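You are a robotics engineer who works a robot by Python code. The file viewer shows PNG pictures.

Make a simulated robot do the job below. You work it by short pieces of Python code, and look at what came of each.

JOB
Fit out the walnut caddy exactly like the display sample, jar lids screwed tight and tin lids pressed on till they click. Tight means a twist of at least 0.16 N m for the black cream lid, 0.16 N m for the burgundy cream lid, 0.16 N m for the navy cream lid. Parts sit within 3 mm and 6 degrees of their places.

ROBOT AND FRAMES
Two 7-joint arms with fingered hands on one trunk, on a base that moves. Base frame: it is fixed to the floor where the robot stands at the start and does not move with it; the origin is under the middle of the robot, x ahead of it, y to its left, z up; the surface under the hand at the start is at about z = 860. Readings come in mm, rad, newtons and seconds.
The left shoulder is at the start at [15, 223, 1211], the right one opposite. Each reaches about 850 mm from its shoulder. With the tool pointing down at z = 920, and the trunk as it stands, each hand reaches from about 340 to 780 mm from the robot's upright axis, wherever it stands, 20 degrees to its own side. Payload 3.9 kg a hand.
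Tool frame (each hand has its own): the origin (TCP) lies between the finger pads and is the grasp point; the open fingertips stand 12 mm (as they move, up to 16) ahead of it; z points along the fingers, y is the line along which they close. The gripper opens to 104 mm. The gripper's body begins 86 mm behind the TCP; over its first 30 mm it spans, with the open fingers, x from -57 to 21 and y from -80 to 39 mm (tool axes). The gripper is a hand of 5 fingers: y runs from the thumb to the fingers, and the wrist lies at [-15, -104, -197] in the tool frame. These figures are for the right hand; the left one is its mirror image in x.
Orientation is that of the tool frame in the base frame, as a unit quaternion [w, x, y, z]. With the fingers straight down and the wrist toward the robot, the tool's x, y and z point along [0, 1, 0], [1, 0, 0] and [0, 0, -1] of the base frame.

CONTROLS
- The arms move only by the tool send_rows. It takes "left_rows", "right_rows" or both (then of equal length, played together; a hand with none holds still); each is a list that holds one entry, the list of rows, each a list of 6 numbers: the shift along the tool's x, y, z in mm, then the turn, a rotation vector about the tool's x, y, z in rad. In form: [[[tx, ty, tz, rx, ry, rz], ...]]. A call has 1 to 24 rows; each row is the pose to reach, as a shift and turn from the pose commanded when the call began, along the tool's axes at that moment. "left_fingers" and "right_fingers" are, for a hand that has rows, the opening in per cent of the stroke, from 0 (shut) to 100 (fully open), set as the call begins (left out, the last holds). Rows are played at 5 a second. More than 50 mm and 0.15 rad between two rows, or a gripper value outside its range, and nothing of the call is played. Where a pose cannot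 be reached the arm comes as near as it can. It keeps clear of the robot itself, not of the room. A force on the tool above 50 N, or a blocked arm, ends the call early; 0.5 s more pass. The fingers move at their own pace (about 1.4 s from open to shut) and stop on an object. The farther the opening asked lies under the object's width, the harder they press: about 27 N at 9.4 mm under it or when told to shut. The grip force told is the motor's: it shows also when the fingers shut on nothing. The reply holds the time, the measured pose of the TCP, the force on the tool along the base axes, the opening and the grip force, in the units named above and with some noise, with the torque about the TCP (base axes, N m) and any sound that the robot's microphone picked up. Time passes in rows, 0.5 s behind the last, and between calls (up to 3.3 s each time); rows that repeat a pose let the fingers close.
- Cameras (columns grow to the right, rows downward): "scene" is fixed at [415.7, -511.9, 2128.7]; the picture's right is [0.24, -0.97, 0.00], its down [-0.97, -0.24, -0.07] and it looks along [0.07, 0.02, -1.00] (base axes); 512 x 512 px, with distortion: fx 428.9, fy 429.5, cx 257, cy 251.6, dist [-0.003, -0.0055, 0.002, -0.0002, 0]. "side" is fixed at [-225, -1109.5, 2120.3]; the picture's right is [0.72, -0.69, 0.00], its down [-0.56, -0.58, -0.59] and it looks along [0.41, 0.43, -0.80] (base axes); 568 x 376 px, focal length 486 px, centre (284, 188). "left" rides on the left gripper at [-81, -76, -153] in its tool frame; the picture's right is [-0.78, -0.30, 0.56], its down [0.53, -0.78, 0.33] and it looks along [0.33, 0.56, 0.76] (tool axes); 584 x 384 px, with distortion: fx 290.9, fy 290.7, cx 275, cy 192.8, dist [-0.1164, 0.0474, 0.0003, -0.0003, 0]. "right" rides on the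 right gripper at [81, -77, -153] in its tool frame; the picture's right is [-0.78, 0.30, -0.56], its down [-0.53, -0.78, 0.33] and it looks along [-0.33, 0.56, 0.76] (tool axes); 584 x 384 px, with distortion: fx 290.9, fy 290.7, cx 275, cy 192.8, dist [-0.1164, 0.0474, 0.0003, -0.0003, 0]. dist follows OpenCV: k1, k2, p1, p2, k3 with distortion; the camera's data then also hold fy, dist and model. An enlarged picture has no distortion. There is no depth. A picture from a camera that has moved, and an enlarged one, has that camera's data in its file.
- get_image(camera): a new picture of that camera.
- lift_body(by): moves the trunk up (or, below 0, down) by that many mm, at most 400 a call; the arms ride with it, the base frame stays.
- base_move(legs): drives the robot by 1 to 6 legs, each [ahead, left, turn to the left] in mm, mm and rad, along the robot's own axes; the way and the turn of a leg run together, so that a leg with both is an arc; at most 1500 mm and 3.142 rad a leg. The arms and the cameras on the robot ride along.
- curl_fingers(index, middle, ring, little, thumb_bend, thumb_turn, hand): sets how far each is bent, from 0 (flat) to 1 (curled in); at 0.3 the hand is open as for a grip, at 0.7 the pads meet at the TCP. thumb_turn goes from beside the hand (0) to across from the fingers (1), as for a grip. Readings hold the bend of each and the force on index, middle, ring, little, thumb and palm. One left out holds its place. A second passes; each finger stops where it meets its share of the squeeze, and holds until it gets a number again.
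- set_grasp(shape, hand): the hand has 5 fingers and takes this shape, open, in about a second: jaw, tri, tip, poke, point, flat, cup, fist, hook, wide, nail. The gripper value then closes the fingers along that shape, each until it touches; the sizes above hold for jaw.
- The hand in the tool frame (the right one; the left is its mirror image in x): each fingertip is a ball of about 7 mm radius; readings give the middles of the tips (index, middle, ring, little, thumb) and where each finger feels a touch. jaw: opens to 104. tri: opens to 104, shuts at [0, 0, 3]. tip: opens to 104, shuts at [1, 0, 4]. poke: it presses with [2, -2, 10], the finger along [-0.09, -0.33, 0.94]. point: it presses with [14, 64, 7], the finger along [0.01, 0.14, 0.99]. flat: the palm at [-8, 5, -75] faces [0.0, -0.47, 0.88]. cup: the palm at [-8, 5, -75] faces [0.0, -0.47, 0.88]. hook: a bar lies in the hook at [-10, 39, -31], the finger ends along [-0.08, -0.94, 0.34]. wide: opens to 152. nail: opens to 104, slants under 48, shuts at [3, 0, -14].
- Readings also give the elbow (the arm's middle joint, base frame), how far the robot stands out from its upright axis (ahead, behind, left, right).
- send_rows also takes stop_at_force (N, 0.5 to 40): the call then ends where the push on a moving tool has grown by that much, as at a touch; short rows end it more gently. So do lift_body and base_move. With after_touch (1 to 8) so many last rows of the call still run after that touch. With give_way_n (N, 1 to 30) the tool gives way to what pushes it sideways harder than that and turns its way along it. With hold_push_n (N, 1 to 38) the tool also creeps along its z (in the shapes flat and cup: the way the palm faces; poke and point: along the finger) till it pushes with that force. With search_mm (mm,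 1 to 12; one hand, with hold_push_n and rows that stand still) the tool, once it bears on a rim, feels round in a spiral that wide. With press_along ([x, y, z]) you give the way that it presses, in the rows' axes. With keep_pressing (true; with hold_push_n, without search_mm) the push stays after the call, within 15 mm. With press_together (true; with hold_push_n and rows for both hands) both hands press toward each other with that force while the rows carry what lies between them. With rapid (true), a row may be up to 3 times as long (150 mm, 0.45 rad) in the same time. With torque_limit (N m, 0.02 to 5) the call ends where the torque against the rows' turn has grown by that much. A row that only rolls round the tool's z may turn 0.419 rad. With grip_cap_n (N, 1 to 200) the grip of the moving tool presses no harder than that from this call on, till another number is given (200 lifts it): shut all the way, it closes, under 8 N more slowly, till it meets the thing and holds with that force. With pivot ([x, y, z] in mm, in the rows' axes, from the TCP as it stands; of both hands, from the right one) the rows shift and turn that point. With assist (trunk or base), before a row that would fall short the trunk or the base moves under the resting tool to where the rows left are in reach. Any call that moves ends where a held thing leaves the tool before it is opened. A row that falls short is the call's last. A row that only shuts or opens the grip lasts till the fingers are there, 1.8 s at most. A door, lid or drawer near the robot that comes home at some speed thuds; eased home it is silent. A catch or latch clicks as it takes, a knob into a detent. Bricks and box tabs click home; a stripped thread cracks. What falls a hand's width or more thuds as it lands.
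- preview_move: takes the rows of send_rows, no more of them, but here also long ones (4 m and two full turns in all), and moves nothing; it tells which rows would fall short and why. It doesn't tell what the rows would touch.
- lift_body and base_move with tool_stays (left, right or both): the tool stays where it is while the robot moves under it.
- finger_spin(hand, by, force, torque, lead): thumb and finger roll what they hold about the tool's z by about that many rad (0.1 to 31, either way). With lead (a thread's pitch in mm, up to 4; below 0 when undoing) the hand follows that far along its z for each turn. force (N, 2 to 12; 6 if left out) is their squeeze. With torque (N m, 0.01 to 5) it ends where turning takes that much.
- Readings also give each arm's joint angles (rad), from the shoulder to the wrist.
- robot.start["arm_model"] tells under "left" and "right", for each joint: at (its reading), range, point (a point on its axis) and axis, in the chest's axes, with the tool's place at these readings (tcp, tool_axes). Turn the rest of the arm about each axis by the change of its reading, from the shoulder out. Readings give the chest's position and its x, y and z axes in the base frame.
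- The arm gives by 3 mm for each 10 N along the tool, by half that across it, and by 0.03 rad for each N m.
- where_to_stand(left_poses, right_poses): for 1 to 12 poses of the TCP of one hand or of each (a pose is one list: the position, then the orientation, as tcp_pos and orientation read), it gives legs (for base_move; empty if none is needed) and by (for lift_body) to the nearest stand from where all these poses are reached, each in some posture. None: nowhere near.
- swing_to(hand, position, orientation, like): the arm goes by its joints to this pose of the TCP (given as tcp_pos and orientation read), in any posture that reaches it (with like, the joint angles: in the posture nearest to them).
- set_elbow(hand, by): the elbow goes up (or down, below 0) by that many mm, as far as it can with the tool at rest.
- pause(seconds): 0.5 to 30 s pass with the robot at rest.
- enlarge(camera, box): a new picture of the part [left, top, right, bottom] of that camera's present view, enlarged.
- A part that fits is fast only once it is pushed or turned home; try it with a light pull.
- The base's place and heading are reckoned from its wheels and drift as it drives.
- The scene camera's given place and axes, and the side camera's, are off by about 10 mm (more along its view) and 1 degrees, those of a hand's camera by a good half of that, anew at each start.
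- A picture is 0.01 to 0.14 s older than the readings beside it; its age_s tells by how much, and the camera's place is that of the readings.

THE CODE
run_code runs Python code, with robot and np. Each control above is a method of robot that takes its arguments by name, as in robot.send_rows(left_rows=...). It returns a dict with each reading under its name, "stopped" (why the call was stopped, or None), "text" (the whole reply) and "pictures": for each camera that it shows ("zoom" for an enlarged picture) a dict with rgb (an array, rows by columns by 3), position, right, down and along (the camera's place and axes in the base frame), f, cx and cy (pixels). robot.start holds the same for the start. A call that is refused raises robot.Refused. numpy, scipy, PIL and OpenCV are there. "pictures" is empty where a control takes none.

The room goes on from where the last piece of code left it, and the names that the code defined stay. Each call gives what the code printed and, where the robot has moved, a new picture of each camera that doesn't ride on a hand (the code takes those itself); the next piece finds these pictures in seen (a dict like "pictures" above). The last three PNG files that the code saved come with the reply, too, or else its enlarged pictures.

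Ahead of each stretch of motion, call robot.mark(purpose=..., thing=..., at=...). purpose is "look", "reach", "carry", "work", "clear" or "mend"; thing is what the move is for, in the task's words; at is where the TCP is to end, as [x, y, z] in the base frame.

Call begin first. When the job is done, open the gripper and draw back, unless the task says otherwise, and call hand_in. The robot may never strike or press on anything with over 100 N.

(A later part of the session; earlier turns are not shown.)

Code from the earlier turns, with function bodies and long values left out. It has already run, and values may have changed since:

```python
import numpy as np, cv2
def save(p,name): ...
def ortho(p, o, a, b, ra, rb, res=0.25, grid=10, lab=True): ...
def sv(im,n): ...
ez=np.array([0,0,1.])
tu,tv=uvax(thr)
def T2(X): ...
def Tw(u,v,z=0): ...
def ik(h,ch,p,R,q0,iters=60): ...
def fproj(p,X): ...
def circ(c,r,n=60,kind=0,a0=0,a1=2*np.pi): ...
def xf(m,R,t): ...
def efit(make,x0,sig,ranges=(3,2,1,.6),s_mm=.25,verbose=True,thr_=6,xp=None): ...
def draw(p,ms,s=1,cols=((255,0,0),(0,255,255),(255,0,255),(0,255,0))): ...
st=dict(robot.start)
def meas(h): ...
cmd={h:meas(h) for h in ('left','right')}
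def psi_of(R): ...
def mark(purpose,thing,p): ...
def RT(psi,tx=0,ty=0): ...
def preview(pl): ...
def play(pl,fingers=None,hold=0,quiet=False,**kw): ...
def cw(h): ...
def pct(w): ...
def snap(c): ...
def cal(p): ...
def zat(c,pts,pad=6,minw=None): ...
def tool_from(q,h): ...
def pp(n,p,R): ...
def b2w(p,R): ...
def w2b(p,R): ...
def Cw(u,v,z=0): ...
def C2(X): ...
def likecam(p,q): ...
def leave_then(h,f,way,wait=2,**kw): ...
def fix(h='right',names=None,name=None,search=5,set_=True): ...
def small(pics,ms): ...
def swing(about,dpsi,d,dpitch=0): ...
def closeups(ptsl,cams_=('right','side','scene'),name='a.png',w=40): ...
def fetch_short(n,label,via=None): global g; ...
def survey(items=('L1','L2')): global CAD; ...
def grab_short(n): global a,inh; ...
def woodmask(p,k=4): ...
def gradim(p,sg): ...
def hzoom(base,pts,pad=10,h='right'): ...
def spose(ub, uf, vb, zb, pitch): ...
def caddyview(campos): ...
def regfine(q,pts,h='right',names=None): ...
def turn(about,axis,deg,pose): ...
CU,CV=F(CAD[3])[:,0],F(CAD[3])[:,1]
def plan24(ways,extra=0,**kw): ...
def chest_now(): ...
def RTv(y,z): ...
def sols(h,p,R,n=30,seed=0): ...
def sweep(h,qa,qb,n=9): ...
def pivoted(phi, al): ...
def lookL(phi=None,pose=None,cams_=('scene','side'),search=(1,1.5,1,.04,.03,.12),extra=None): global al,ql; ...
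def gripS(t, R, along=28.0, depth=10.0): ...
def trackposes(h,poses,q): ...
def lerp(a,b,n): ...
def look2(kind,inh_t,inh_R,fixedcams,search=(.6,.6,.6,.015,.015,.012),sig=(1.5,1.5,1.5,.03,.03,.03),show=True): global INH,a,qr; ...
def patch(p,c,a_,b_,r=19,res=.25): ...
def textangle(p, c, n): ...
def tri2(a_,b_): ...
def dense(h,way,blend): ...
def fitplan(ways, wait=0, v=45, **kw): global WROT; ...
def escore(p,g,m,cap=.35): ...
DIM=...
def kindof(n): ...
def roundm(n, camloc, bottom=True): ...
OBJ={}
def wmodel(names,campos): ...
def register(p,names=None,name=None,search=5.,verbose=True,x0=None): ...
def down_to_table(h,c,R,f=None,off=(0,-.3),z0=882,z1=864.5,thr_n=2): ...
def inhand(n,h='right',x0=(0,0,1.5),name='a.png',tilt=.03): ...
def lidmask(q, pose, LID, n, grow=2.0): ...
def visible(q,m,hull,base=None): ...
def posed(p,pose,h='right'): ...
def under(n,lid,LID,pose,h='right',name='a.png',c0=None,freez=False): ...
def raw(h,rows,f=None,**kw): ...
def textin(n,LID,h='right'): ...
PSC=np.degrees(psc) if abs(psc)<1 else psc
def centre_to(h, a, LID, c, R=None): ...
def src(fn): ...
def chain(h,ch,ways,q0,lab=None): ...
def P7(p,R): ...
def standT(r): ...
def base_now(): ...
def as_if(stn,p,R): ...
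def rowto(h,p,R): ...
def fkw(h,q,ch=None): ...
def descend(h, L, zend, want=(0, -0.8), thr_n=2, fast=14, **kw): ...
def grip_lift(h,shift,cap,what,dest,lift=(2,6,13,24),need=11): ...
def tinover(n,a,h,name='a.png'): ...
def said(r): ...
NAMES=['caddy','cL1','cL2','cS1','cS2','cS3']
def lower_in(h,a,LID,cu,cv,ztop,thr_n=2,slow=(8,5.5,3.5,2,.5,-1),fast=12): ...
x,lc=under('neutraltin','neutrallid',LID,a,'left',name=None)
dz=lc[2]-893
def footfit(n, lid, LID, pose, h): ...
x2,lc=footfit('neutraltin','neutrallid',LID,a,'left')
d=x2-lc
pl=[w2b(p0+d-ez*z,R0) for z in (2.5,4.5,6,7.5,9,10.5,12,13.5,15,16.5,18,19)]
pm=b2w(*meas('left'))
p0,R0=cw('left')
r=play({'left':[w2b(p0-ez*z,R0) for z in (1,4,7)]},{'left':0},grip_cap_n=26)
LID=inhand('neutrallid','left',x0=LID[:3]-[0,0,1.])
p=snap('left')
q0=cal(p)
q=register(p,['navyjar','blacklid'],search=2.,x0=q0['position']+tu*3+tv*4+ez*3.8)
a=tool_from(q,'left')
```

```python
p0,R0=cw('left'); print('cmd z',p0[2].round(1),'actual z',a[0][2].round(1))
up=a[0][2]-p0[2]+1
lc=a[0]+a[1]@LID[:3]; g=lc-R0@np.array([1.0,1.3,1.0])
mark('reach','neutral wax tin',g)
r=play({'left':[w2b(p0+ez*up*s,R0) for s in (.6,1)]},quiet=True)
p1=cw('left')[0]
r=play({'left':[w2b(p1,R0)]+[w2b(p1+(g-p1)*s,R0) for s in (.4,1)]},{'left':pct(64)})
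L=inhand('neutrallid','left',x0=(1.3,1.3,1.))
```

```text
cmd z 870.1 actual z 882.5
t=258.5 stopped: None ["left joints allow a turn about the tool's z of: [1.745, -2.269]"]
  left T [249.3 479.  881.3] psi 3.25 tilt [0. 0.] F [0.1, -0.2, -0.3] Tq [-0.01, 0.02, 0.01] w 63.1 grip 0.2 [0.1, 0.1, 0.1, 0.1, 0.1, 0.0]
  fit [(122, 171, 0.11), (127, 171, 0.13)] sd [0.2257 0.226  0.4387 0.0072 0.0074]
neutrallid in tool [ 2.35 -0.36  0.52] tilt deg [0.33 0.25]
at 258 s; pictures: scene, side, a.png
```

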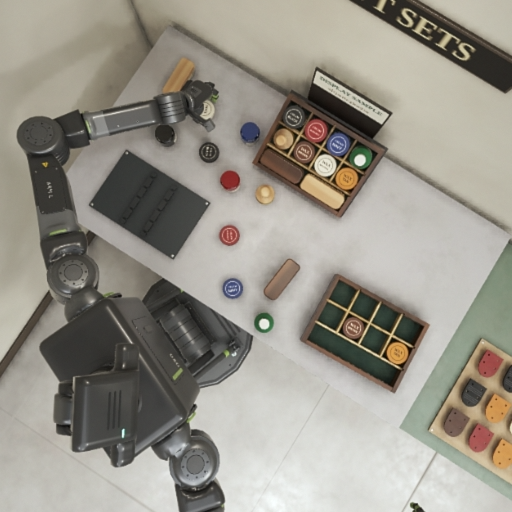

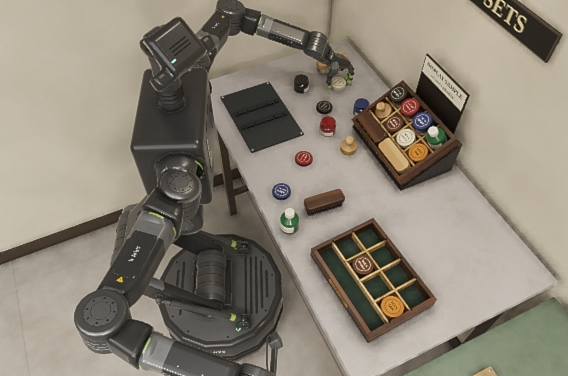

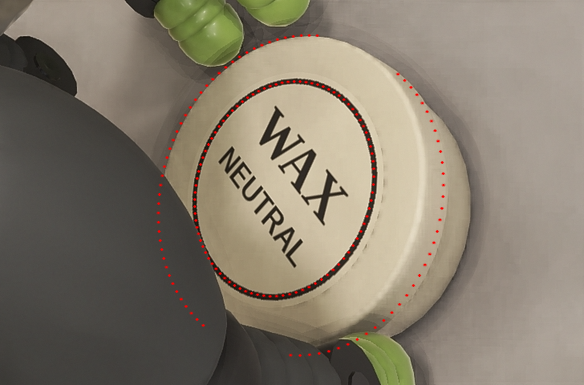

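```python
OBJ.pop('neutraltin',None); spot=Tw(680,318,883.7)
ok=grip_lift('left',(1.4,-1.4,0),16,'neutral wax tin',spot,lift=(2,6,13,26,44))
LID=inhand('neutrallid','left',x0=(1.2,1.2,1.),name='b.png')
if ok and abs(LID[0]-1.2)<2.5:
    p0,R0=cw('left'); R1=RT(12); tgt=spot+ez*12-R1@LID[:3]
    ways={'left':[(Tw(290,420,965),RT(3)),(Tw(430,290,968),RT(5)),(Tw(640,300,945),RT(11)),(tgt,R1)]}
    pl,kw=fitplan(ways,blend=60); print(len(pl['left']),kw); pv=preview(pl)
```

```text
t=260.0 stopped: None ["left joints allow a turn about the tool's z of: [1.745, -2.269]"]
  left T [247.9 479.7 881. ] psi 3.25 tilt [0. 0.] F [-0.6, -0.8, -0.6] Tq [0.0, 0.03, 0.01] w 49.9 grip 15.3 [8.1, 8.0, 0.0, 0.1, 15.9, 0.0]
[[-7.1, 28.6, 3.3], [9.8, 28.9, 3.6], None, None, [-0.5, -28.8, 2.1]]
t=261.5 stopped: None ["left joints allow a turn about the tool's z of: [1.92, -2.269]"]
  left T [249.1 477.3 925.4] psi 3.25 tilt [0. 0.] F [-0.2, 0.6, -1.4] Tq [0.01, -0.03, -0.02] w 49.9 grip 15.5 [8.1, 7.9, 0.0, 0.0, 15.9, 0.0]
[[-6.8, 27.3, 2.9], [9.3, 29.1, 3.6], None, None, [-0.3, -28.9, 2.6]]
  fit [(115, 171, 0.19), (104, 171, 0.09)] sd [0.2393 0.247  0.4589 0.0077 0.0075]
neutrallid in tool [3.09 2.99 0.26] tilt deg [ 0.48 -1.15]
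15 {}
preview 15 rows: every row is in reach
left fingertips at the last pose, as now bent (base frame): [[631.0, -600.0, 893.0], [634.0, -582.0, 893.0], [600.0, -562.0, 963.0], [599.0, -550.0, 968.0], [567.0, -583.0, 894.0]]
at 262 s; pictures: scene, side, b.png
```

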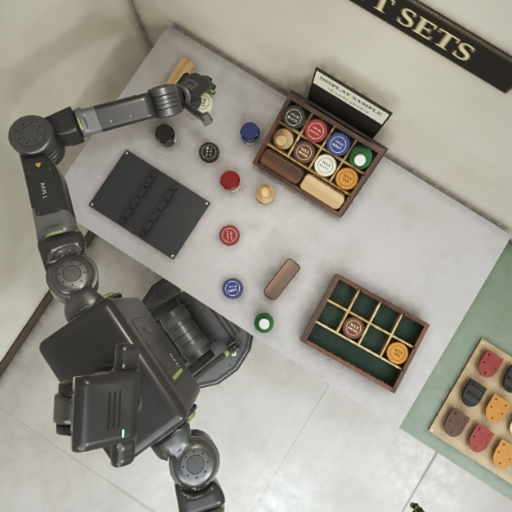

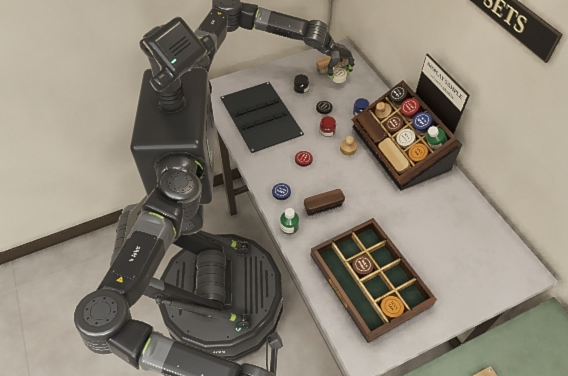

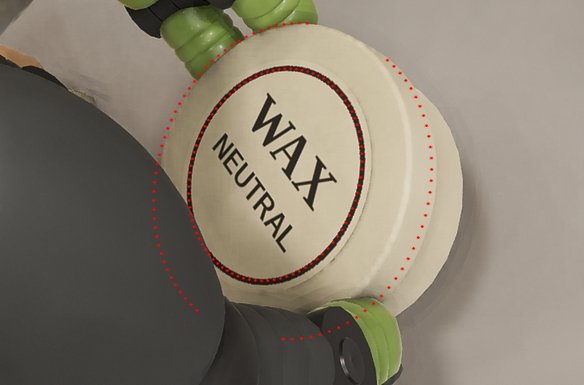

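```python
r=play(pl,**kw); print(st['left_touch'])
p0,R0=cw('left')
r=play({'left':[w2b(p0-ez*z,R0) for z in (4,7,9.5,11.5,13,14.5,16,17.5)]},stop_at_force=2.5)
LID=inhand('neutrallid','left',x0=LID[:3])
```

```text
t=265.7 stopped: None ["left joints allow a turn about the tool's z of: [3.491, -1.571]"]
  left T [677.6 311.3 892.9] psi 11.88 tilt [-0.22  0.42] F [-0.6, 0.4, -0.2] Tq [0.04, 0.04, 0.02] w 49.8 grip 15.9 [8.0, 7.8, 0.1, 0.0, 15.6, 0.0]
[[-7.0, 27.5, 3.3], [9.4, 28.6, 4.5], None, None, [0.2, -28.8, 2.0]]
t=267.7 stopped: stopped in row 7 (left hand): the force on the tool changed by as much as was asked; the commanded pose now lies on the row's line, as far along as the tool got ["left joints allow a turn about the tool's z of: [3.491, -1.92]", "stopped in row 7 (left hand): the force on the tool changed by as much as was asked; the commanded pose now lies on the row's line, as far along as the tool got"]
  left T [677.7 309.8 880.8] psi 11.81 tilt [-0.22  0.42] F [-0.9, -0.3, -0.5] Tq [0.01, -0.03, -0.03] w 49.8 grip 15.9 [8.1, 7.9, 0.0, 0.1, 15.8, 0.0]
  fit [(116, 171, 0.19), (118, 171, 0.12)] sd [0.2402 0.2444 0.4621 0.0074 0.0077]
neutrallid in tool [ 2.83  2.85 -0.21] tilt deg [ 0.67 -0.49]
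at 268 s; pictures: scene, side, a.png
```

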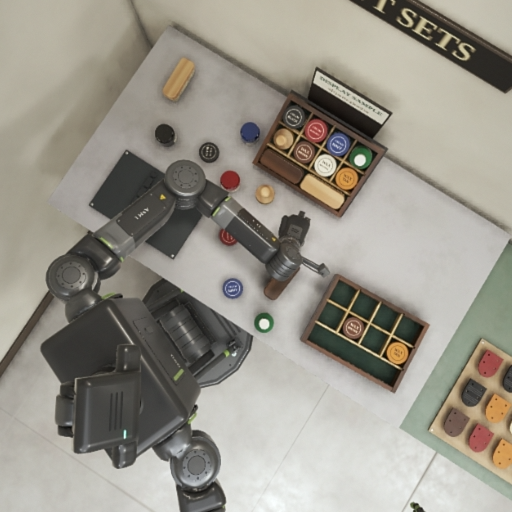

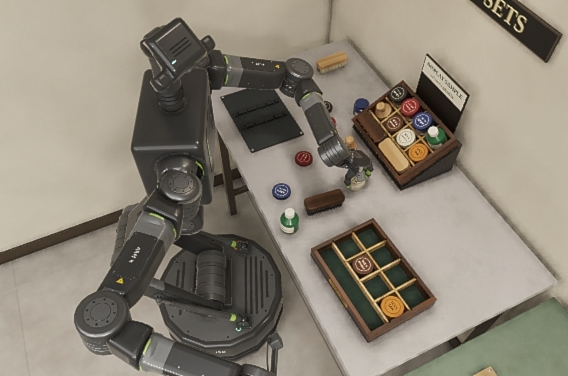

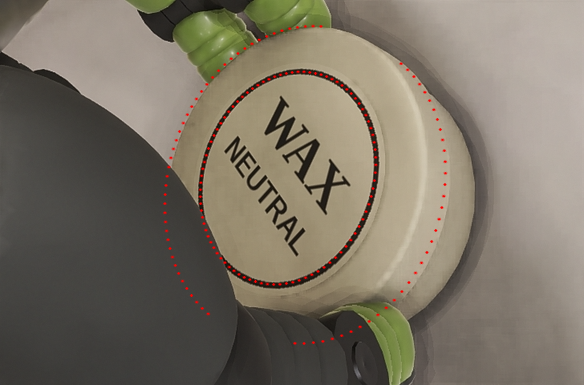

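```python
ch=chest_now()
for nm,c in (('black',Tw(197,356,906)),('red',Tw(435,342,906))):
    print(nm); q0,_,_,_=ik('left',ch,c,RT(0),np.array([1.1,1.4,-1.37,1.9,.9,-.8,1.]))
    for sg in (1,-1):
        q=q0.copy()
        for ps in np.arange(0,200,10)*sg:
            q,err,mar,el=ik('left',ch,c,RT(ps),q)
            if ps%30==0 or err>1: print('  ',ps,q.round(2),round(err,1),round(mar,2),T2(el).round(0))
            if err>1: break
def unroll(p,c,r,z0,z1,res=.25,a0=None):
    # wall of a cylinder laid flat; columns are headings psi of the outward normal
    ang=np.radians(np.arange(-180,180,.5)); zs=np.arange(z1,z0,-res); A,Z=np.meshgrid(ang,zs)
    nrm=-np.sin(A)[...,None]*tu+np.cos(A)[...,None]*tv; X=np.r_[c[:2],0]+r*nrm+Z[...,None]*ez
    uv=fproj(p,X.reshape(-1,3)).reshape(*A.shape,2).astype(np.float32); im=cv2.remap(p['rgb'],uv[...,0],uv[...,1],cv2.INTER_CUBIC)
    v=p['position']-X; im[(v*nrm).sum(-1)<0]=0
    for d in range(-180,180,30): cv2.putText(im,str(d),(int((d+180)*2)-8,10),0,.35,(255,0,0),1); cv2.line(im,((d+180)*2,12),((d+180)*2,18),(255,0,0),1)
    return im
ims=[]
for n in ('blackjar','redjar','navyjar'):
    c=OBJ[n]
    for cam in ('side',):
        z=cal(zat(cam,[c,c-ez*50],12)); ims.append(unroll(z,c,28.5,856,900))
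sv(np.vstack(ims),'a.png')
```

```text
black
   0 [ 1.03  1.71 -1.41  2.01  0.87 -0.76  1.06] 0.0 0.51 [  17.   25. 1219.]
   30 [ 1.07  1.59 -1.4   2.05  0.73 -1.22  1.62] 0.0 0.46 [  29.   58. 1198.]
   60 [ 1.1   1.42 -1.36  1.96  0.81 -1.63  2.04] 0.0 0.38 [  54.  101. 1173.]
   90 [ 1.35  1.27 -1.59  1.77  1.05 -1.85  2.45] 0.0 0.16 [  85.  141. 1174.]
   120 [ 1.61  1.15 -1.92  1.52  1.41 -1.87  2.85] 0.0 0.14 [ 114.  172. 1199.]
   140 [ 1.74  1.07 -2.13  1.36  1.69 -1.82  3.  ] 18.6 0.0 [ 132.  185. 1217.]
   0 [ 1.03  1.71 -1.41  2.01  0.87 -0.76  1.06] 0.0 0.51 [  17.   25. 1219.]
   -30 [ 0.97  1.73 -1.36  1.84  1.58 -0.51 -0.04] 0.0 0.67 [  16.   21. 1225.]
   -60 [ 1.05  1.65 -1.39  1.61  2.18 -0.79 -1.04] 0.0 0.68 [  23.   43. 1208.]
   -90 [ 1.1   1.49 -1.35  1.36  2.27 -1.21 -1.55] 0.0 0.6 [  43.   83. 1185.]
   -120 [ 1.16  1.31 -1.33  1.15  2.15 -1.6  -1.95] 0.0 0.41 [  74.  127. 1164.]
   -150 [ 1.33  1.18 -1.51  1.04  2.02 -1.83 -2.36] 0.0 0.18 [ 106.  162. 1166.]
   -180 [ 1.51  1.1  -1.8   1.1   1.91 -1.89 -2.77] 0.0 0.11 [ 127.  182. 1185.]
red
   0 [ 1.13  1.08 -1.38  2.13  0.63 -1.42  1.49] 0.0 0.39 [ 126.  171. 1131.]
   30 [ 1.33  0.91 -1.59  2.03  0.75 -1.74  2.03] 0.0 0.27 [ 176.  209. 1146.]
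   60 [ 1.62  0.73 -1.93  1.84  1.15 -1.78  2.57] 0.0 0.22 [ 235.  238. 1204.]
   90 [ 1.71  0.6  -2.06  1.61  1.52 -1.78  2.93] 0.0 0.07 [ 275.  246. 1226.]
   100 [ 1.78  0.54 -2.19  1.53  1.7  -1.71  3.  ] 8.0 0.0 [ 292.  246. 1246.]
   0 [ 1.13  1.08 -1.38  2.13  0.63 -1.42  1.49] 0.0 0.39 [ 126.  171. 1131.]
   -30 [ 1.16  1.22 -1.41  2.09  0.82 -0.98  0.91] 0.0 0.43 [  93.  146. 1151.]
   -60 [ 1.22  1.25 -1.46  1.93  1.37 -0.74  0.03] 0.0 0.58 [  87.  142. 1161.]
   -90 [ 1.23  1.17 -1.42  1.71  1.88 -0.93 -0.85] 0.0 0.81 [ 106.  160. 1154.]
   -120 [ 1.25  1.02 -1.38  1.47  2.04 -1.3  -1.4 ] 0.0 0.71 [ 145.  189. 1143.]
   -150 [ 1.3   0.85 -1.41  1.27  2.03 -1.63 -1.84] 0.0 0.38 [ 195.  216. 1139.]
   -180 [ 1.47  0.71 -1.69  1.18  2.05 -1.79 -2.29] 0.0 0.22 [ 240.  238. 1169.]
at 268 s; pictures: a.png
```

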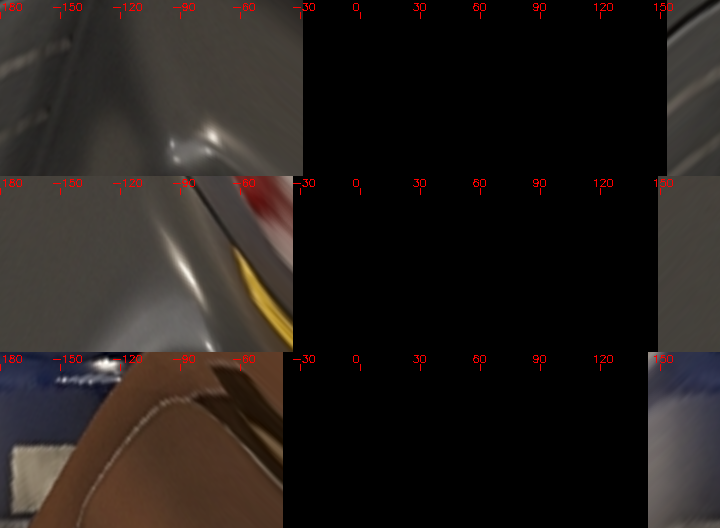

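```python
pL,RL=cw('left'); pm=b2w(*meas('left')); ntin=pm[0]+tu*2.5-tv*.5+pm[1]@LID[:3]; ntin[2]=883.7; print(T2(ntin).round(1))
dt=textin('neutrallid',LID,'left'); th=dt+psi_of(RL)
mark('clear','neutral wax tin',pL+ez*60)
r=play({'left':[w2b(pL,RL)]*2+[w2b(pL+ez*z,RL) for z in (6,25)]},{'left':pct(70)},quiet=True)
pL,RL=cw('left'); pR,RR=cw('right'); c=OBJ['blacklid']; psR=th-PSC+10
ways={'left':[(pL+ez*45-tu*25-tv*10,RT(15)),(Tw(450,300,968),RT(45)),(c+ez*80+tu*15-tv*15,RT(68)),(c+ez*48,RT(70))],
      'right':[(Tw(1020,60,1015),RT(-40)),(ntin+ez*90+tu*60-tv*40,RT(psR)),(ntin+ez*42,RT(psR))]}
pl,kw=fitplan(ways,blend=60); print(len(pl['left']),kw,psR); pv=preview(pl)
def handpts(h,p,R):
    s=1 if h=='right' else -1
    P=np.array([[9*s,41,4],[-9*s,41,4],[0,-42,3],[0,58,-40],[-20*s,45,-90],[-45*s,20,-80],[0,-52,-60],[-15*s,-30,-120],[-15*s,-104,-197],[81*s,-77,-153]],float)
    return p+P@R.T
RAD=np.array([8,8,8,12,22,18,18,40,45,28.])
def gap(pl):
    g=[]
    for (pa,Ra),(pb,Rb) in zip(pl['left'],pl['right']):
        A=handpts('left',pa,Ra); B=handpts('right',pb,Rb); g.append((np.linalg.norm(A[:,None]-B[None],axis=2)-RAD[:,None]-RAD[None]).min())
    return np.round(g)
print(gap(pl))
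```

```text
[676.8 311.6 883.7]
text -60.0 score 0.9 psi 11.8
20 {} -53.30023192815571
preview 20 rows: every row is in reach
left fingertips at the last pose, as now bent (base frame): [[817.0, -255.0, 917.0], [804.0, -244.0, 917.0], [760.0, -272.0, 977.0], [751.0, -266.0, 983.0], [757.0, -316.0, 918.0]]
right fingertips at the last pose, as now bent (base frame): [[624.0, -621.0, 926.0], [607.0, -626.0, 926.0], [578.0, -586.0, 985.0], [567.0, -588.0, 992.0], [591.0, -546.0, 927.0]]
[511. 487. 452. 420. 391. 365. 336. 309. 282. 256. 231. 208. 185. 163.
 140. 118.  98.  85.  78.  75.]
at 270 s; pictures: scene, side, 816_zoom.png
```

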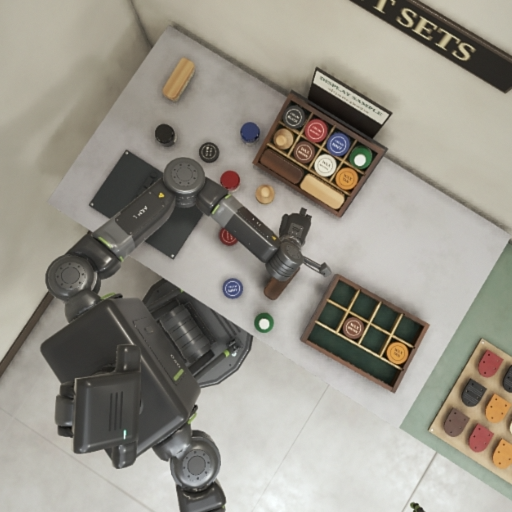

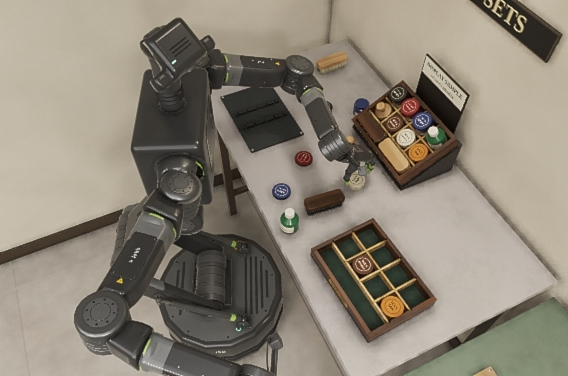

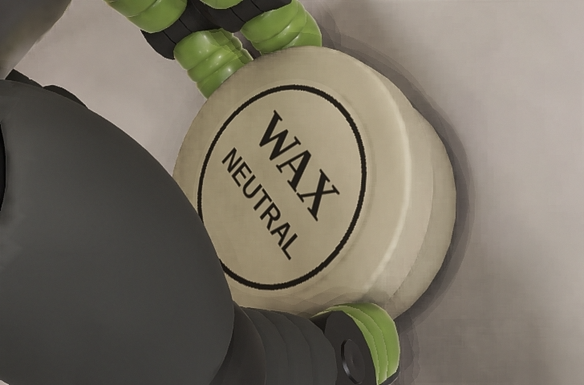

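```python
mark('reach','neutral wax tin',ntin+ez*1)
r=play(pl,{'left':pct(70),'right':pct(69)},**kw)
print(st['left_joint angles'],st['right_joint angles'])
pm=b2w(*meas('right')); L=inhand('neutrallid','right',x0=pm[1].T@(ntin-pm[0]),name='b.png')
p=snap('right'); save(p,'a.png'); p=snap('left'); save(p,'c.png')
```

```text
t=274.7 stopped: None ["left joints allow a turn about the tool's z of: [4.887, -0.873]", "right joints allow a turn about the tool's z of: [1.047, -3.142]"]
  left T [331.3 386.4 916.5] psi 70.04 tilt [-0.08 -0.22] F [-0.8, -0.1, 0.5] Tq [0.0, 0.01, 0.02] w 70.1 grip 0.1 [0.1, 0.1, 0.0, 0.0, 0.0, 0.0]
  right T [675.6 313.5 924.6] psi -53.12 tilt [ 0.04 -0.23] F [0.0, 0.4, -0.1] Tq [0.05, 0.0, 0.01] w 68.5 grip 0.0 [0.0, 0.0, 0.0, 0.0, 0.0, 0.0]
[1.67, 0.958, -1.955, 1.773, 1.131, -1.744, 2.447] [1.435, 0.017, -1.625, 1.421, 0.822, -1.738, 1.934]
  fit [(145, 171, 0.16), (156, 171, 0.13)] sd [0.1938 0.1719 0.4655 0.007  0.0072]
neutrallid in tool [-3.64 -2.93 41.34] tilt deg [1.1  0.85]
at 275 s; pictures: scene, side, b.png, a.png, c.png
```

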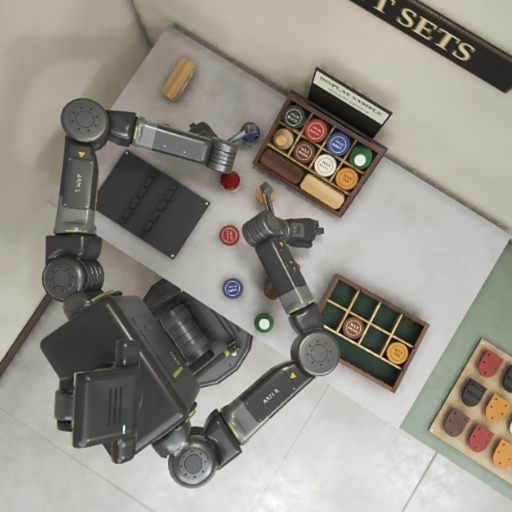

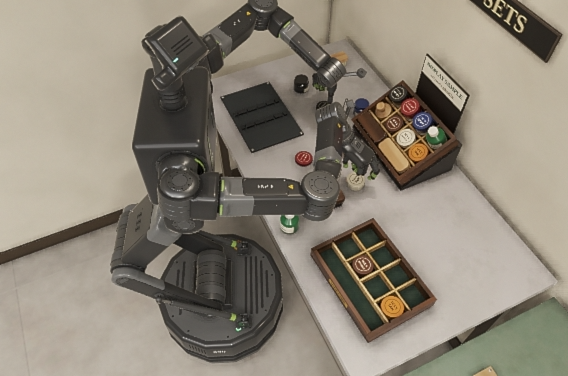

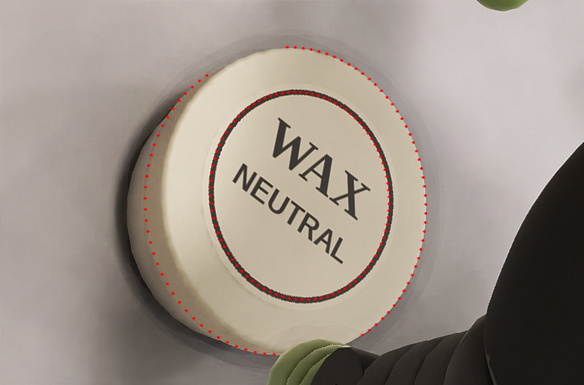

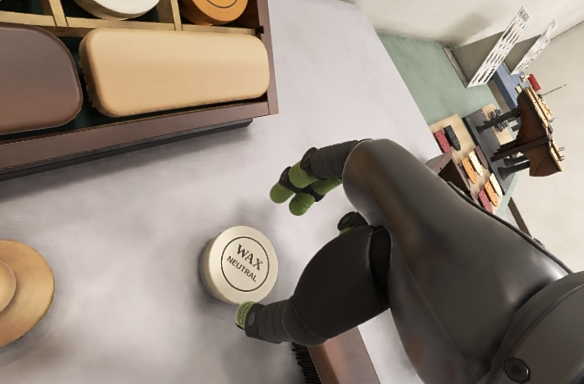

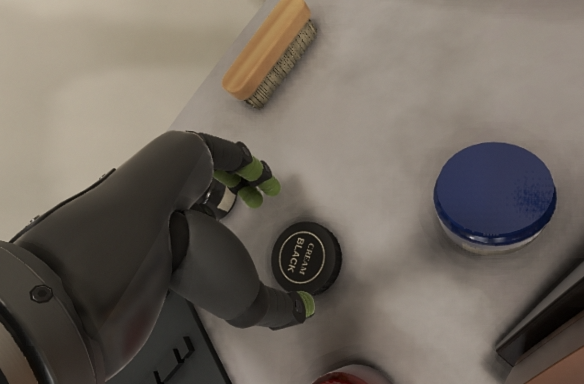

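```python
r=descend('right',L,0.,want=(.7,-1.1))
L=inhand('neutrallid','right',x0=(.7,-1.1,0),name=None)
if abs(L[2])<2.5 and r['stopped'] is None:
    ok=grip_lift('right',(np.clip(L[0]-.5,-2.5,2.5),np.clip(L[1]+1.1,-2.5,2.5),L[2]+.2),16,'neutral wax tin',Cw(34.7,-4.9,1),lift=(2,6,13,26,44))
    LID=inhand('neutrallid','right',x0=(.7,-1.1,-.3)); dt=textin('neutrallid',LID,'right')
```

```text
t=277.2 stopped: None ["right joints allow a turn about the tool's z of: [1.047, -2.967]"]
  right T [678.2 307.9 883.2] psi -53.12 tilt [-0.08 -0.24] F [-0.3, 0.4, 0.6] Tq [0.01, -0.02, 0.0] w 68.5 grip 0.0 [0.0, 0.0, 0.1, 0.0, 0.0, 0.0]
  fit [(129, 171, 0.16), (144, 171, 0.16)] sd [0.2131 0.1972 0.4245 0.0068 0.0068]
neutrallid in tool [ 1.77 -1.45 -0.63] tilt deg [0.52 0.74]
t=278.7 stopped: None ["right joints allow a turn about the tool's z of: [1.047, -2.967]"]
  right T [677.2 309.5 884.4] psi -53.12 tilt [ 0.04 -0.23] F [-0.3, -0.2, 0.7] Tq [-0.01, 0.01, -0.01] w 50.6 grip 15.7 [7.6, 7.4, 0.0, 0.0, 14.7, 0.0]
[[7.7, 28.3, 4.0], [-8.5, 27.9, 4.2], None, None, [-0.2, -30.1, 2.9]]
t=280.3 stopped: None ["right joints allow a turn about the tool's z of: [1.222, -3.142]"]
  right T [676.4 308.9 927.3] psi -53.12 tilt [ 0.04 -0.23] F [0.4, 0.1, -0.6] Tq [-0.02, 0.02, -0.02] w 50.2 grip 16.1 [7.6, 7.3, 0.0, 0.0, 14.8, 0.0]
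[[7.9, 28.4, 4.1], [-7.7, 29.0, 4.1], None, None, [0.3, -29.6, 3.2]]
  fit [(123, 171, 0.15), (132, 171, 0.17)] sd [0.222  0.2139 0.4507 0.0077 0.0072]
neutrallid in tool [ 0.35 -1.89 -0.46] tilt deg [0.86 1.22]
text -60.0 score 0.9 psi -53.3
at 280 s; pictures: scene, side, a.png
```

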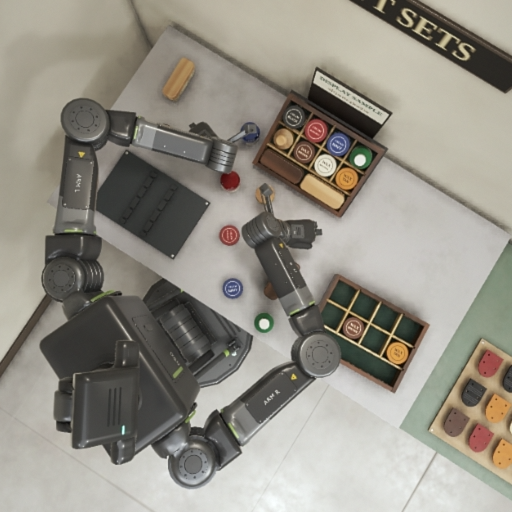

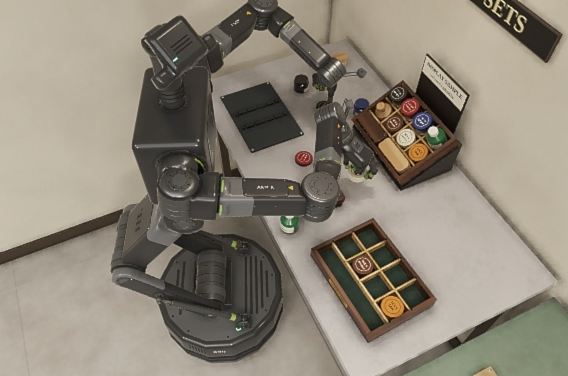

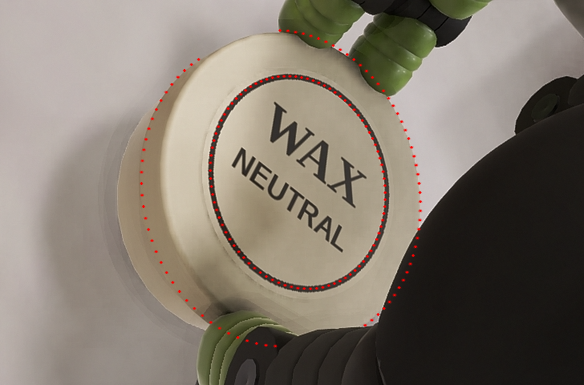

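```python
R1=RT(PSC-dt); p0,R0=cw('right'); print(PSC-dt)
tgt=Cw(34.7,-4.9,38)-R1@np.r_[LID[:2],0]-tu*2+tv*2
ways={'right':[(p0+ez*26+(tgt-p0)*np.array([.12,.12,0]),RT(-48)),(tgt+ez*14+(p0-tgt)*np.array([.12,.12,0]),R1),(tgt,R1)]}
pl,kw=fitplan(ways); print(len(pl['right']),kw); pv=preview({'right':pl['right']+[w2b(tgt-ez*38,R1)]})
if 'every row' in pv['text']:
    r=play(pl,**kw); print(st['right_touch'])
    LID=inhand('neutrallid','right',x0=LID[:3],name=None)
    a=fix('right',NAMES,'a.png',search=7,set_=False); print('lid top C',C2(a[0]+a[1]@LID[:3]).round(2)); pp('meas',*b2w(*meas('right')))
```

```text
9.999999999999998
13 {}
preview 14 rows: every row is in reach
right fingertips at the last pose, as now bent (base frame): [[395.0, -869.0, 901.0], [392.0, -888.0, 901.0], [354.0, -898.0, 971.0], [351.0, -909.0, 976.0], [327.0, -868.0, 902.0]]
t=284.0 stopped: None ["right joints allow a turn about the tool's z of: [3.142, -2.618]"]
  right T [1029.4  177.4  938.9] psi 9.85 tilt [-0.01 -0.16] F [0.4, 0.0, -0.7] Tq [-0.04, 0.01, 0.0] w 49.6 grip 15.4 [8.2, 7.3, 0.0, 0.1, 15.2, 0.1]
[[8.2, 27.6, 4.3], [-8.1, 28.0, 5.3], None, None, [0.2, -30.4, 4.0]]
  fit [(122, 171, 0.1), (136, 171, 0.17)] sd [0.211  0.2002 0.4255 0.007  0.0069]
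neutrallid in tool [ 0.61 -2.05 -0.17] tilt deg [0.57 1.82]
  fit [(1091, 1489, 0.09)] sd [0.2171 0.1828 0.0741 0.0007 0.0009 0.0003]
  cam shift T [ 5.85 -1.16  0.06] rot deg T [ 0.04 -0.2  -0.51]
actual T [1033.71  173.63  939.01] psi 9.32 tilt(u,v) [0.49 0.1 ]
cmd    T [1028.08  176.66  938.71] psi 10.00 tilt(u,v) [0. 0.]
lid top C [38.   -6.31 38.45]
meas T [1029.4   177.41  938.9 ] psi 9.85 tilt(u,v) [0.16 0.04]
at 284 s; pictures: scene, side, a.png
```

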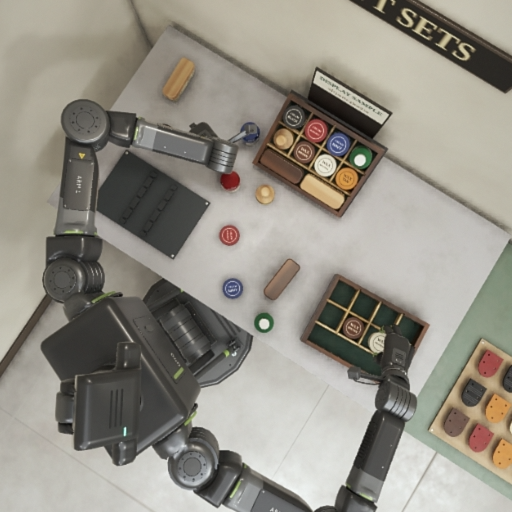

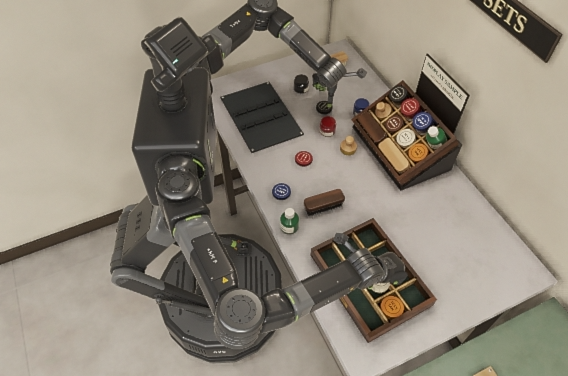

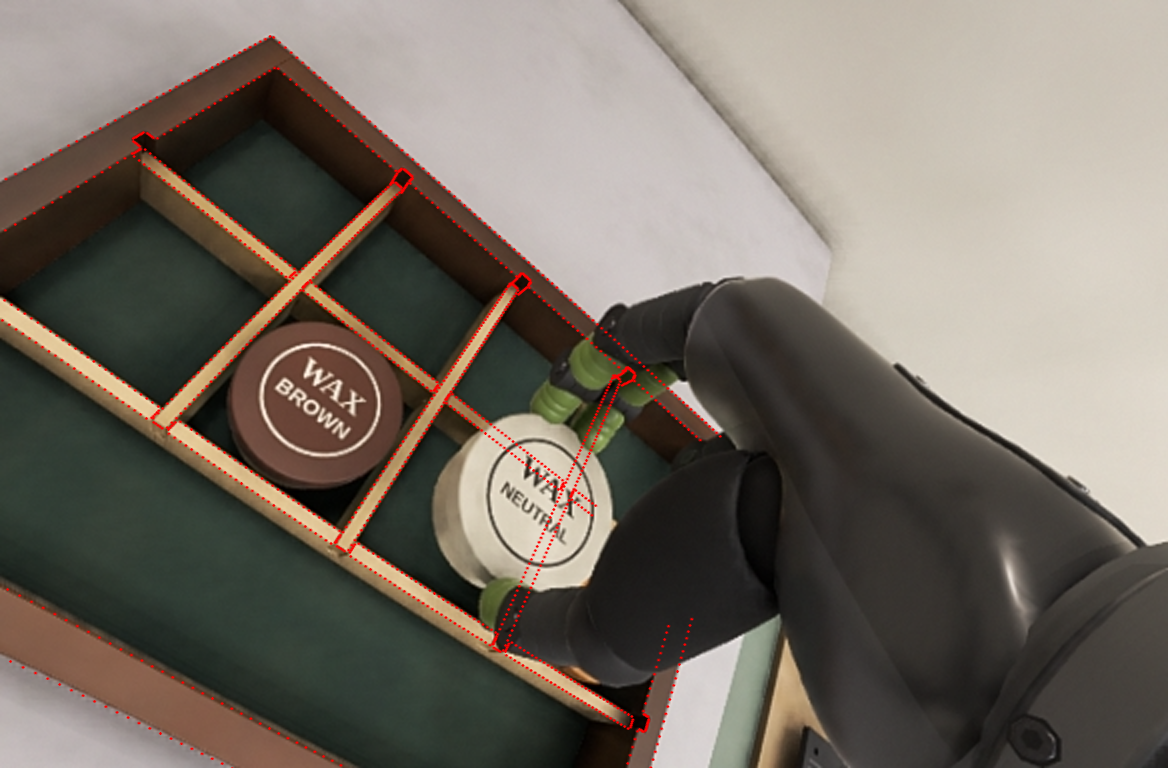

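```python
r=lower_in('right',a,LID,34.7,-4.9,0)
LID=inhand('neutrallid','right',x0=LID[:3],name=None)
a=fix('right',NAMES,'a.png',search=7,set_=False); print('lid top C',C2(a[0]+a[1]@LID[:3]).round(2)); print(st['right_touch'])
```

```text
t=287.1 stopped: stopped in row 8 (right hand): the force on the tool changed by as much as was asked; the commanded pose now lies on the row's line, as far along as the tool got ["right joints allow a turn about the tool's z of: [3.142, -2.618]", "stopped in row 8 (right hand): the force on the tool changed by as much as was asked; the commanded pose now lies on the row's line, as far along as the tool got"]
  right T [1023.8  178.2  901.1] psi 9.85 tilt [ 0.15 -0.17] F [0.9, -0.7, 1.1] Tq [-0.05, -0.02, -0.01] w 49.4 grip 15.8 [8.2, 8.9, 0.0, 0.1, 15.5, 0.1]
  fit [(131, 171, 0.1), (133, 171, 0.16)] sd [0.2059 0.1949 0.4159 0.0072 0.0068]
neutrallid in tool [ 0.11 -1.92  0.09] tilt deg [0.32 1.86]
  fit [(1023, 1296, 0.09)] sd [0.1928 0.1471 0.0621 0.0007 0.0009 0.0003]
  cam shift T [ 5.9  -1.01 -0.2 ] rot deg T [ 0.02 -0.2  -0.58]
actual T [1029.51  176.93  900.83] psi 9.30 tilt(u,v) [0.51 0.14]
cmd    T [1023.83  178.25  901.1 ] psi 9.85 tilt(u,v) [0.12 0.2 ]
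lid top C [ 3.448e+01 -2.590e+00  3.000e-02]
[[8.3, 28.7, 3.9], [-8.9, 27.9, 6.4], None, None, [-0.6, -29.4, 3.8]]
at 287 s; pictures: scene, side, a.png
```

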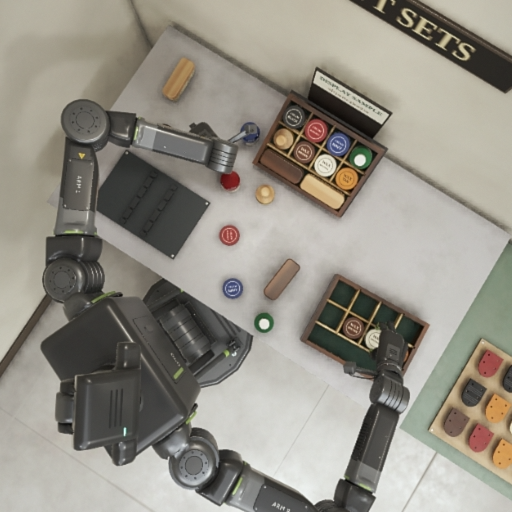

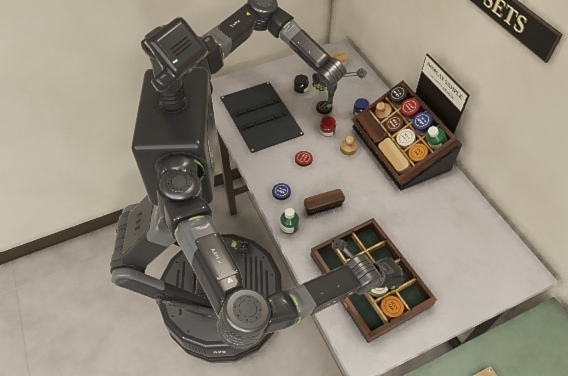

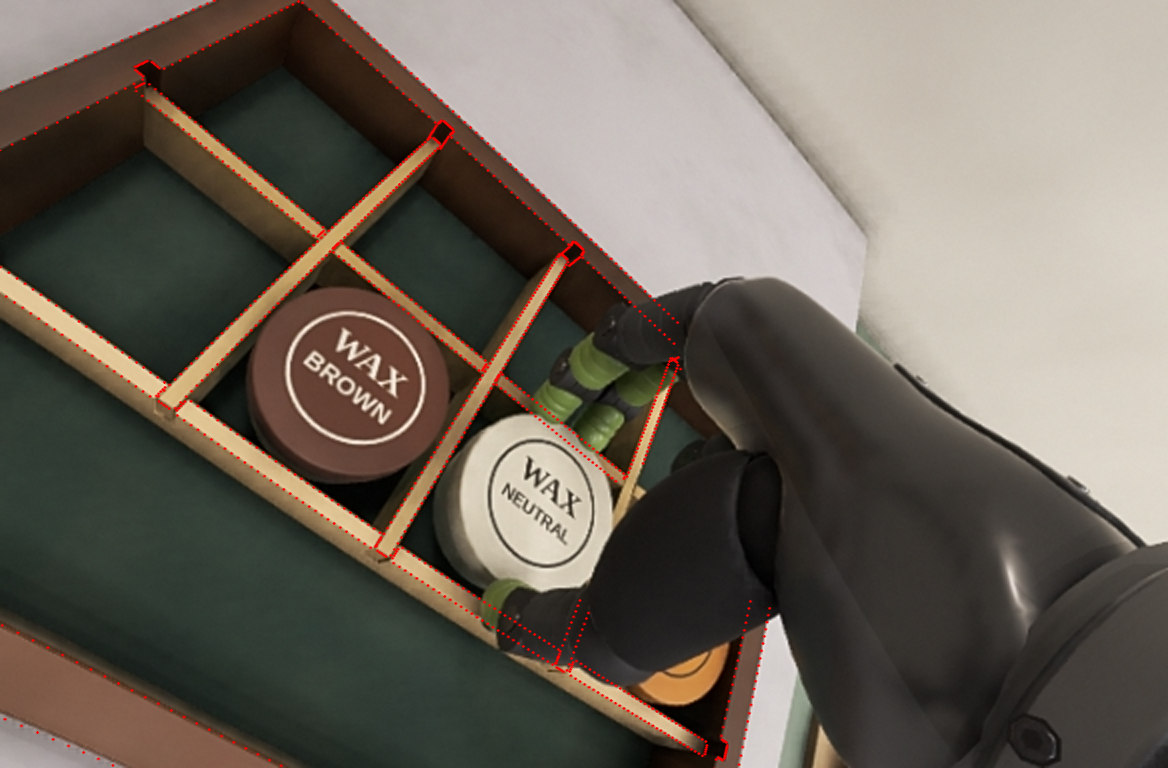

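```python
cmd['right']=w2b(a[0],RT(psi_of(a[1]))); p0,R0=cw('right')
r=play({'right':[w2b(p0-CV*2.6+ez*.8,R0)]*1})
LID=inhand('neutrallid','right',x0=LID[:3],name=None)
a=fix('right',NAMES,None,search=7,set_=False); lc=C2(a[0]+a[1]@LID[:3]); print('lid top C',lc.round(2))
if np.hypot(lc[0]-34.7,lc[1]+4.9)<1.3:
    cmd['right']=w2b(a[0],RT(psi_of(a[1]))); p0,R0=cw('right')
    mark('clear','neutral wax tin',p0+ez*60)
    r=play({'right':[w2b(p0,R0)]*3},{'right':pct(65)})
    a=fix('right',NAMES,None,search=7)
    L2=inhand('neutrallid','right',x0=LID[:3]+[0,0,6],tilt=.05); print('lid top C',C2(a[0]+a[1]@L2[:3]).round(2))
else: sv(np.zeros((8,8,3),np.uint8),'a.png')
```

```text
t=287.9 stopped: None ["right joints allow a turn about the tool's z of: [3.142, -2.618]"]
  right T [1023.8  177.3  901.2] psi 9.85 tilt [-0.01 -0.16] F [0.3, 1.8, -0.4] Tq [-0.03, 0.01, 0.0] w 49.4 grip 16.5 [8.1, 8.0, 0.0, 0.1, 15.4, 0.0]
  fit [(126, 171, 0.09), (137, 171, 0.15)] sd [0.2015 0.1901 0.4066 0.0072 0.0068]
neutrallid in tool [ 0.01 -1.82  0.27] tilt deg [0.21 1.92]
  fit [(1024, 1306, 0.1)] sd [0.195  0.1475 0.064  0.0007 0.0009 0.0003]
  cam shift T [ 4.23 -0.92 -0.06] rot deg T [ 0.05 -0.31 -0.57]
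actual T [1029.88  174.7   900.97] psi 9.34 tilt(u,v) [0.49 0.09]
cmd    T [1029.66  174.33  901.63] psi 9.30 tilt(u,v) [0. 0.]
lid top C [ 3.481e+01 -4.740e+00 -2.000e-02]
t=289.8 stopped: None ["right joints allow a turn about the tool's z of: [3.142, -2.618]"]
  right T [1024.   177.2  901.1] psi 9.85 tilt [-0.01 -0.16] F [0.8, 0.1, -0.7] Tq [0.0, 0.02, -0.01] w 66.0 grip 0.1 [0.0, 0.0, 0.0, 0.1, 0.0, 0.0]
  fit [(1040, 1306, 0.1)] sd [0.1942 0.1483 0.0642 0.0007 0.0009 0.0003]
  cam shift T [ 4.18 -1.   -0.12] rot deg T [ 0.06 -0.32 -0.58]
actual T [1030.08  174.59  900.87] psi 9.31 tilt(u,v) [0.49 0.07]
cmd    T [1029.88  174.7   900.97] psi 9.34 tilt(u,v) [0. 0.]
  fit [(140, 171, 0.13), (154, 171, 0.14)] sd [0.1958 0.1762 0.3959 0.0063 0.0064]
neutrallid in tool [ 0.38 -2.04  5.5 ] tilt deg [0.59 0.47]
lid top C [34.7  -5.11 -5.34]
at 290 s; pictures: scene, side, a.png
```

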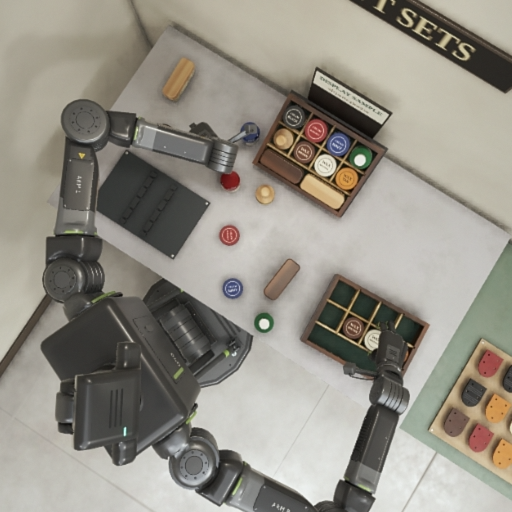

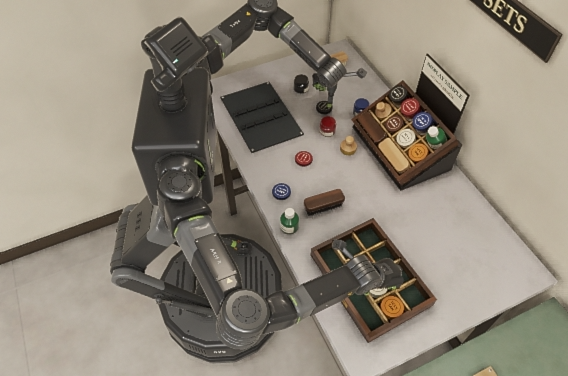

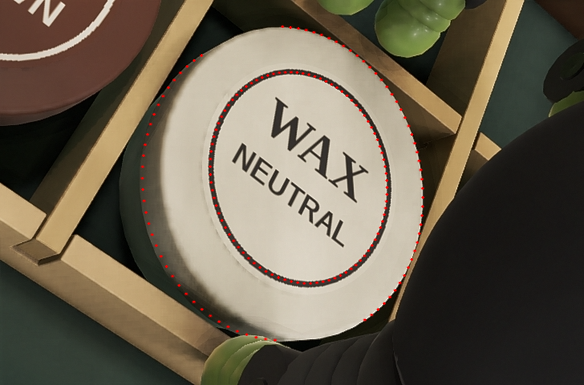

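```python
def rrect(L,W,r,z,n=14,kind=0):
    # outline of a rounded rectangle, long axis = local x; same row layout as circ
    out=[]
    for sx,sy,a0 in ((1,1,0),(-1,1,np.pi/2),(-1,-1,np.pi),(1,-1,1.5*np.pi)): out.append(circ([sx*(L/2-r),sy*(W/2-r),z],r,6,kind,a0,a0+np.pi/2))
    return np.vstack(out)
print(circ([0,0,0],10,4,0)); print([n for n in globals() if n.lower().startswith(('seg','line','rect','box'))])
c=Tw(716.5,177,890)
zs=cal(zat('scene',[c+tv*80+tu*40,c-tv*80-tu*40,c+tv*80-tu*40,c-tv*80+tu*40],4)); zd=cal(zat('side',[c+tv*80+tu*40,c-tv*80-tu*40,c+tv*80-tu*40,c-tv*80+tu*40,c-ez*40],4))
sv(np.hstack([ortho(zs,Tw(0,0,893),tu,tv,(670,765),(100,255),.2,10),ortho(zd,Tw(0,0,893),tu,tv,(670,765),(100,255),.2,10)]),'a.png')
```

```text
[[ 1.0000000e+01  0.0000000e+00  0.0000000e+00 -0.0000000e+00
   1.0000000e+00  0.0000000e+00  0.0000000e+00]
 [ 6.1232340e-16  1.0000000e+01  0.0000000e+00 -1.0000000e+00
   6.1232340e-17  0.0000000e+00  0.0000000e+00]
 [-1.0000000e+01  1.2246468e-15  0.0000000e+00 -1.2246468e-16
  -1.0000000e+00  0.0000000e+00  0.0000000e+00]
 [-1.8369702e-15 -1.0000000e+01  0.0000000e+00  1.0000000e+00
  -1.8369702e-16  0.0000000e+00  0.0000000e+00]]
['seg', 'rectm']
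at 290 s; pictures: a.png
```

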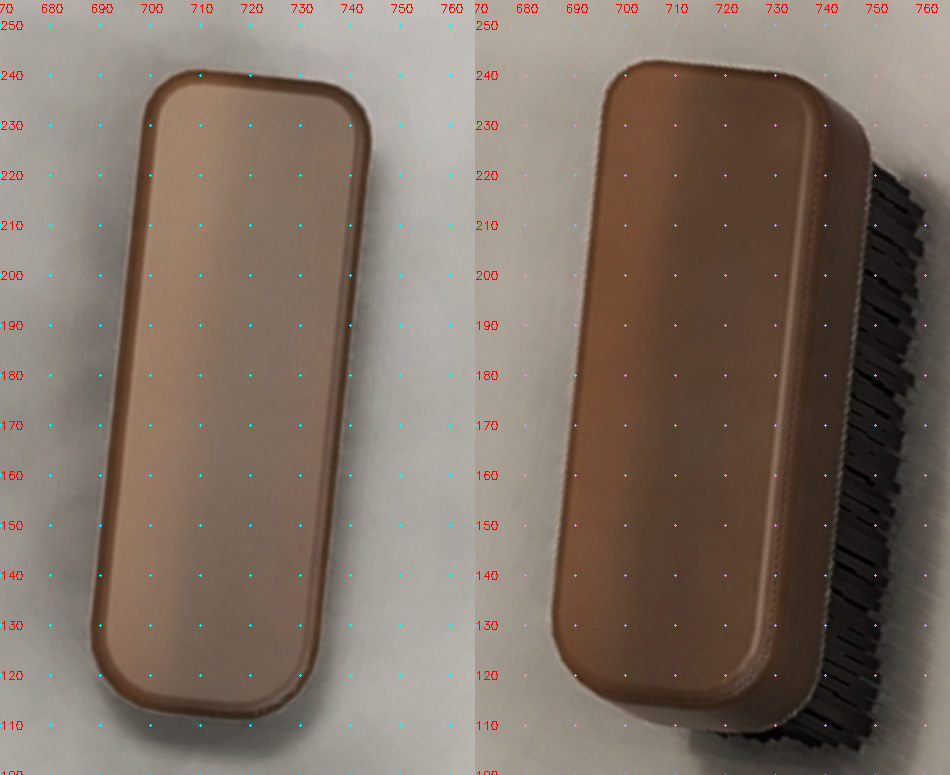

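```python
c=Tw(614,455,935)
zs=cal(zat('scene',[c+tv*40+tu*150,c-tv*40-tu*150,c+tv*40-tu*150,c-tv*40+tu*150],2))
tl=np.radians(28); bb=tv*np.cos(tl)+ez*np.sin(tl)
im1=ortho(zs,c,tu,bb,(-150,150),(-45,45),.25,0)
zd=cal(zat('side',[c+tv*40+tu*150,c-tv*40-tu*150,c+tv*40-tu*150,c-tv*40+tu*150],2))
im2=ortho(zd,c,tu,bb,(-150,150),(-45,45),.25,0)
g=lambda im:(255*(im/255.)**.65).astype(np.uint8)
sv(g(np.vstack([im1,im2])),'a.png')
c=Tw(136,522,890)
zs=cal(zat('scene',[c+tv*80+tu*40,c-tv*80-tu*40,c+tv*80-tu*40,c-tv*80+tu*40],4)); zd=cal(zat('side',[c+tv*80+tu*40,c-tv*80-tu*40,c+tv*80-tu*40,c-tv*80+tu*40,c-ez*40],4))
sv(np.hstack([ortho(zs,Tw(0,0,895),tu,tv,(90,185),(445,600),.2,10),ortho(zd,Tw(0,0,895),tu,tv,(90,185),(445,600),.2,10)]),'b.png')
```

```text
at 290 s; pictures: a.png, b.png
```

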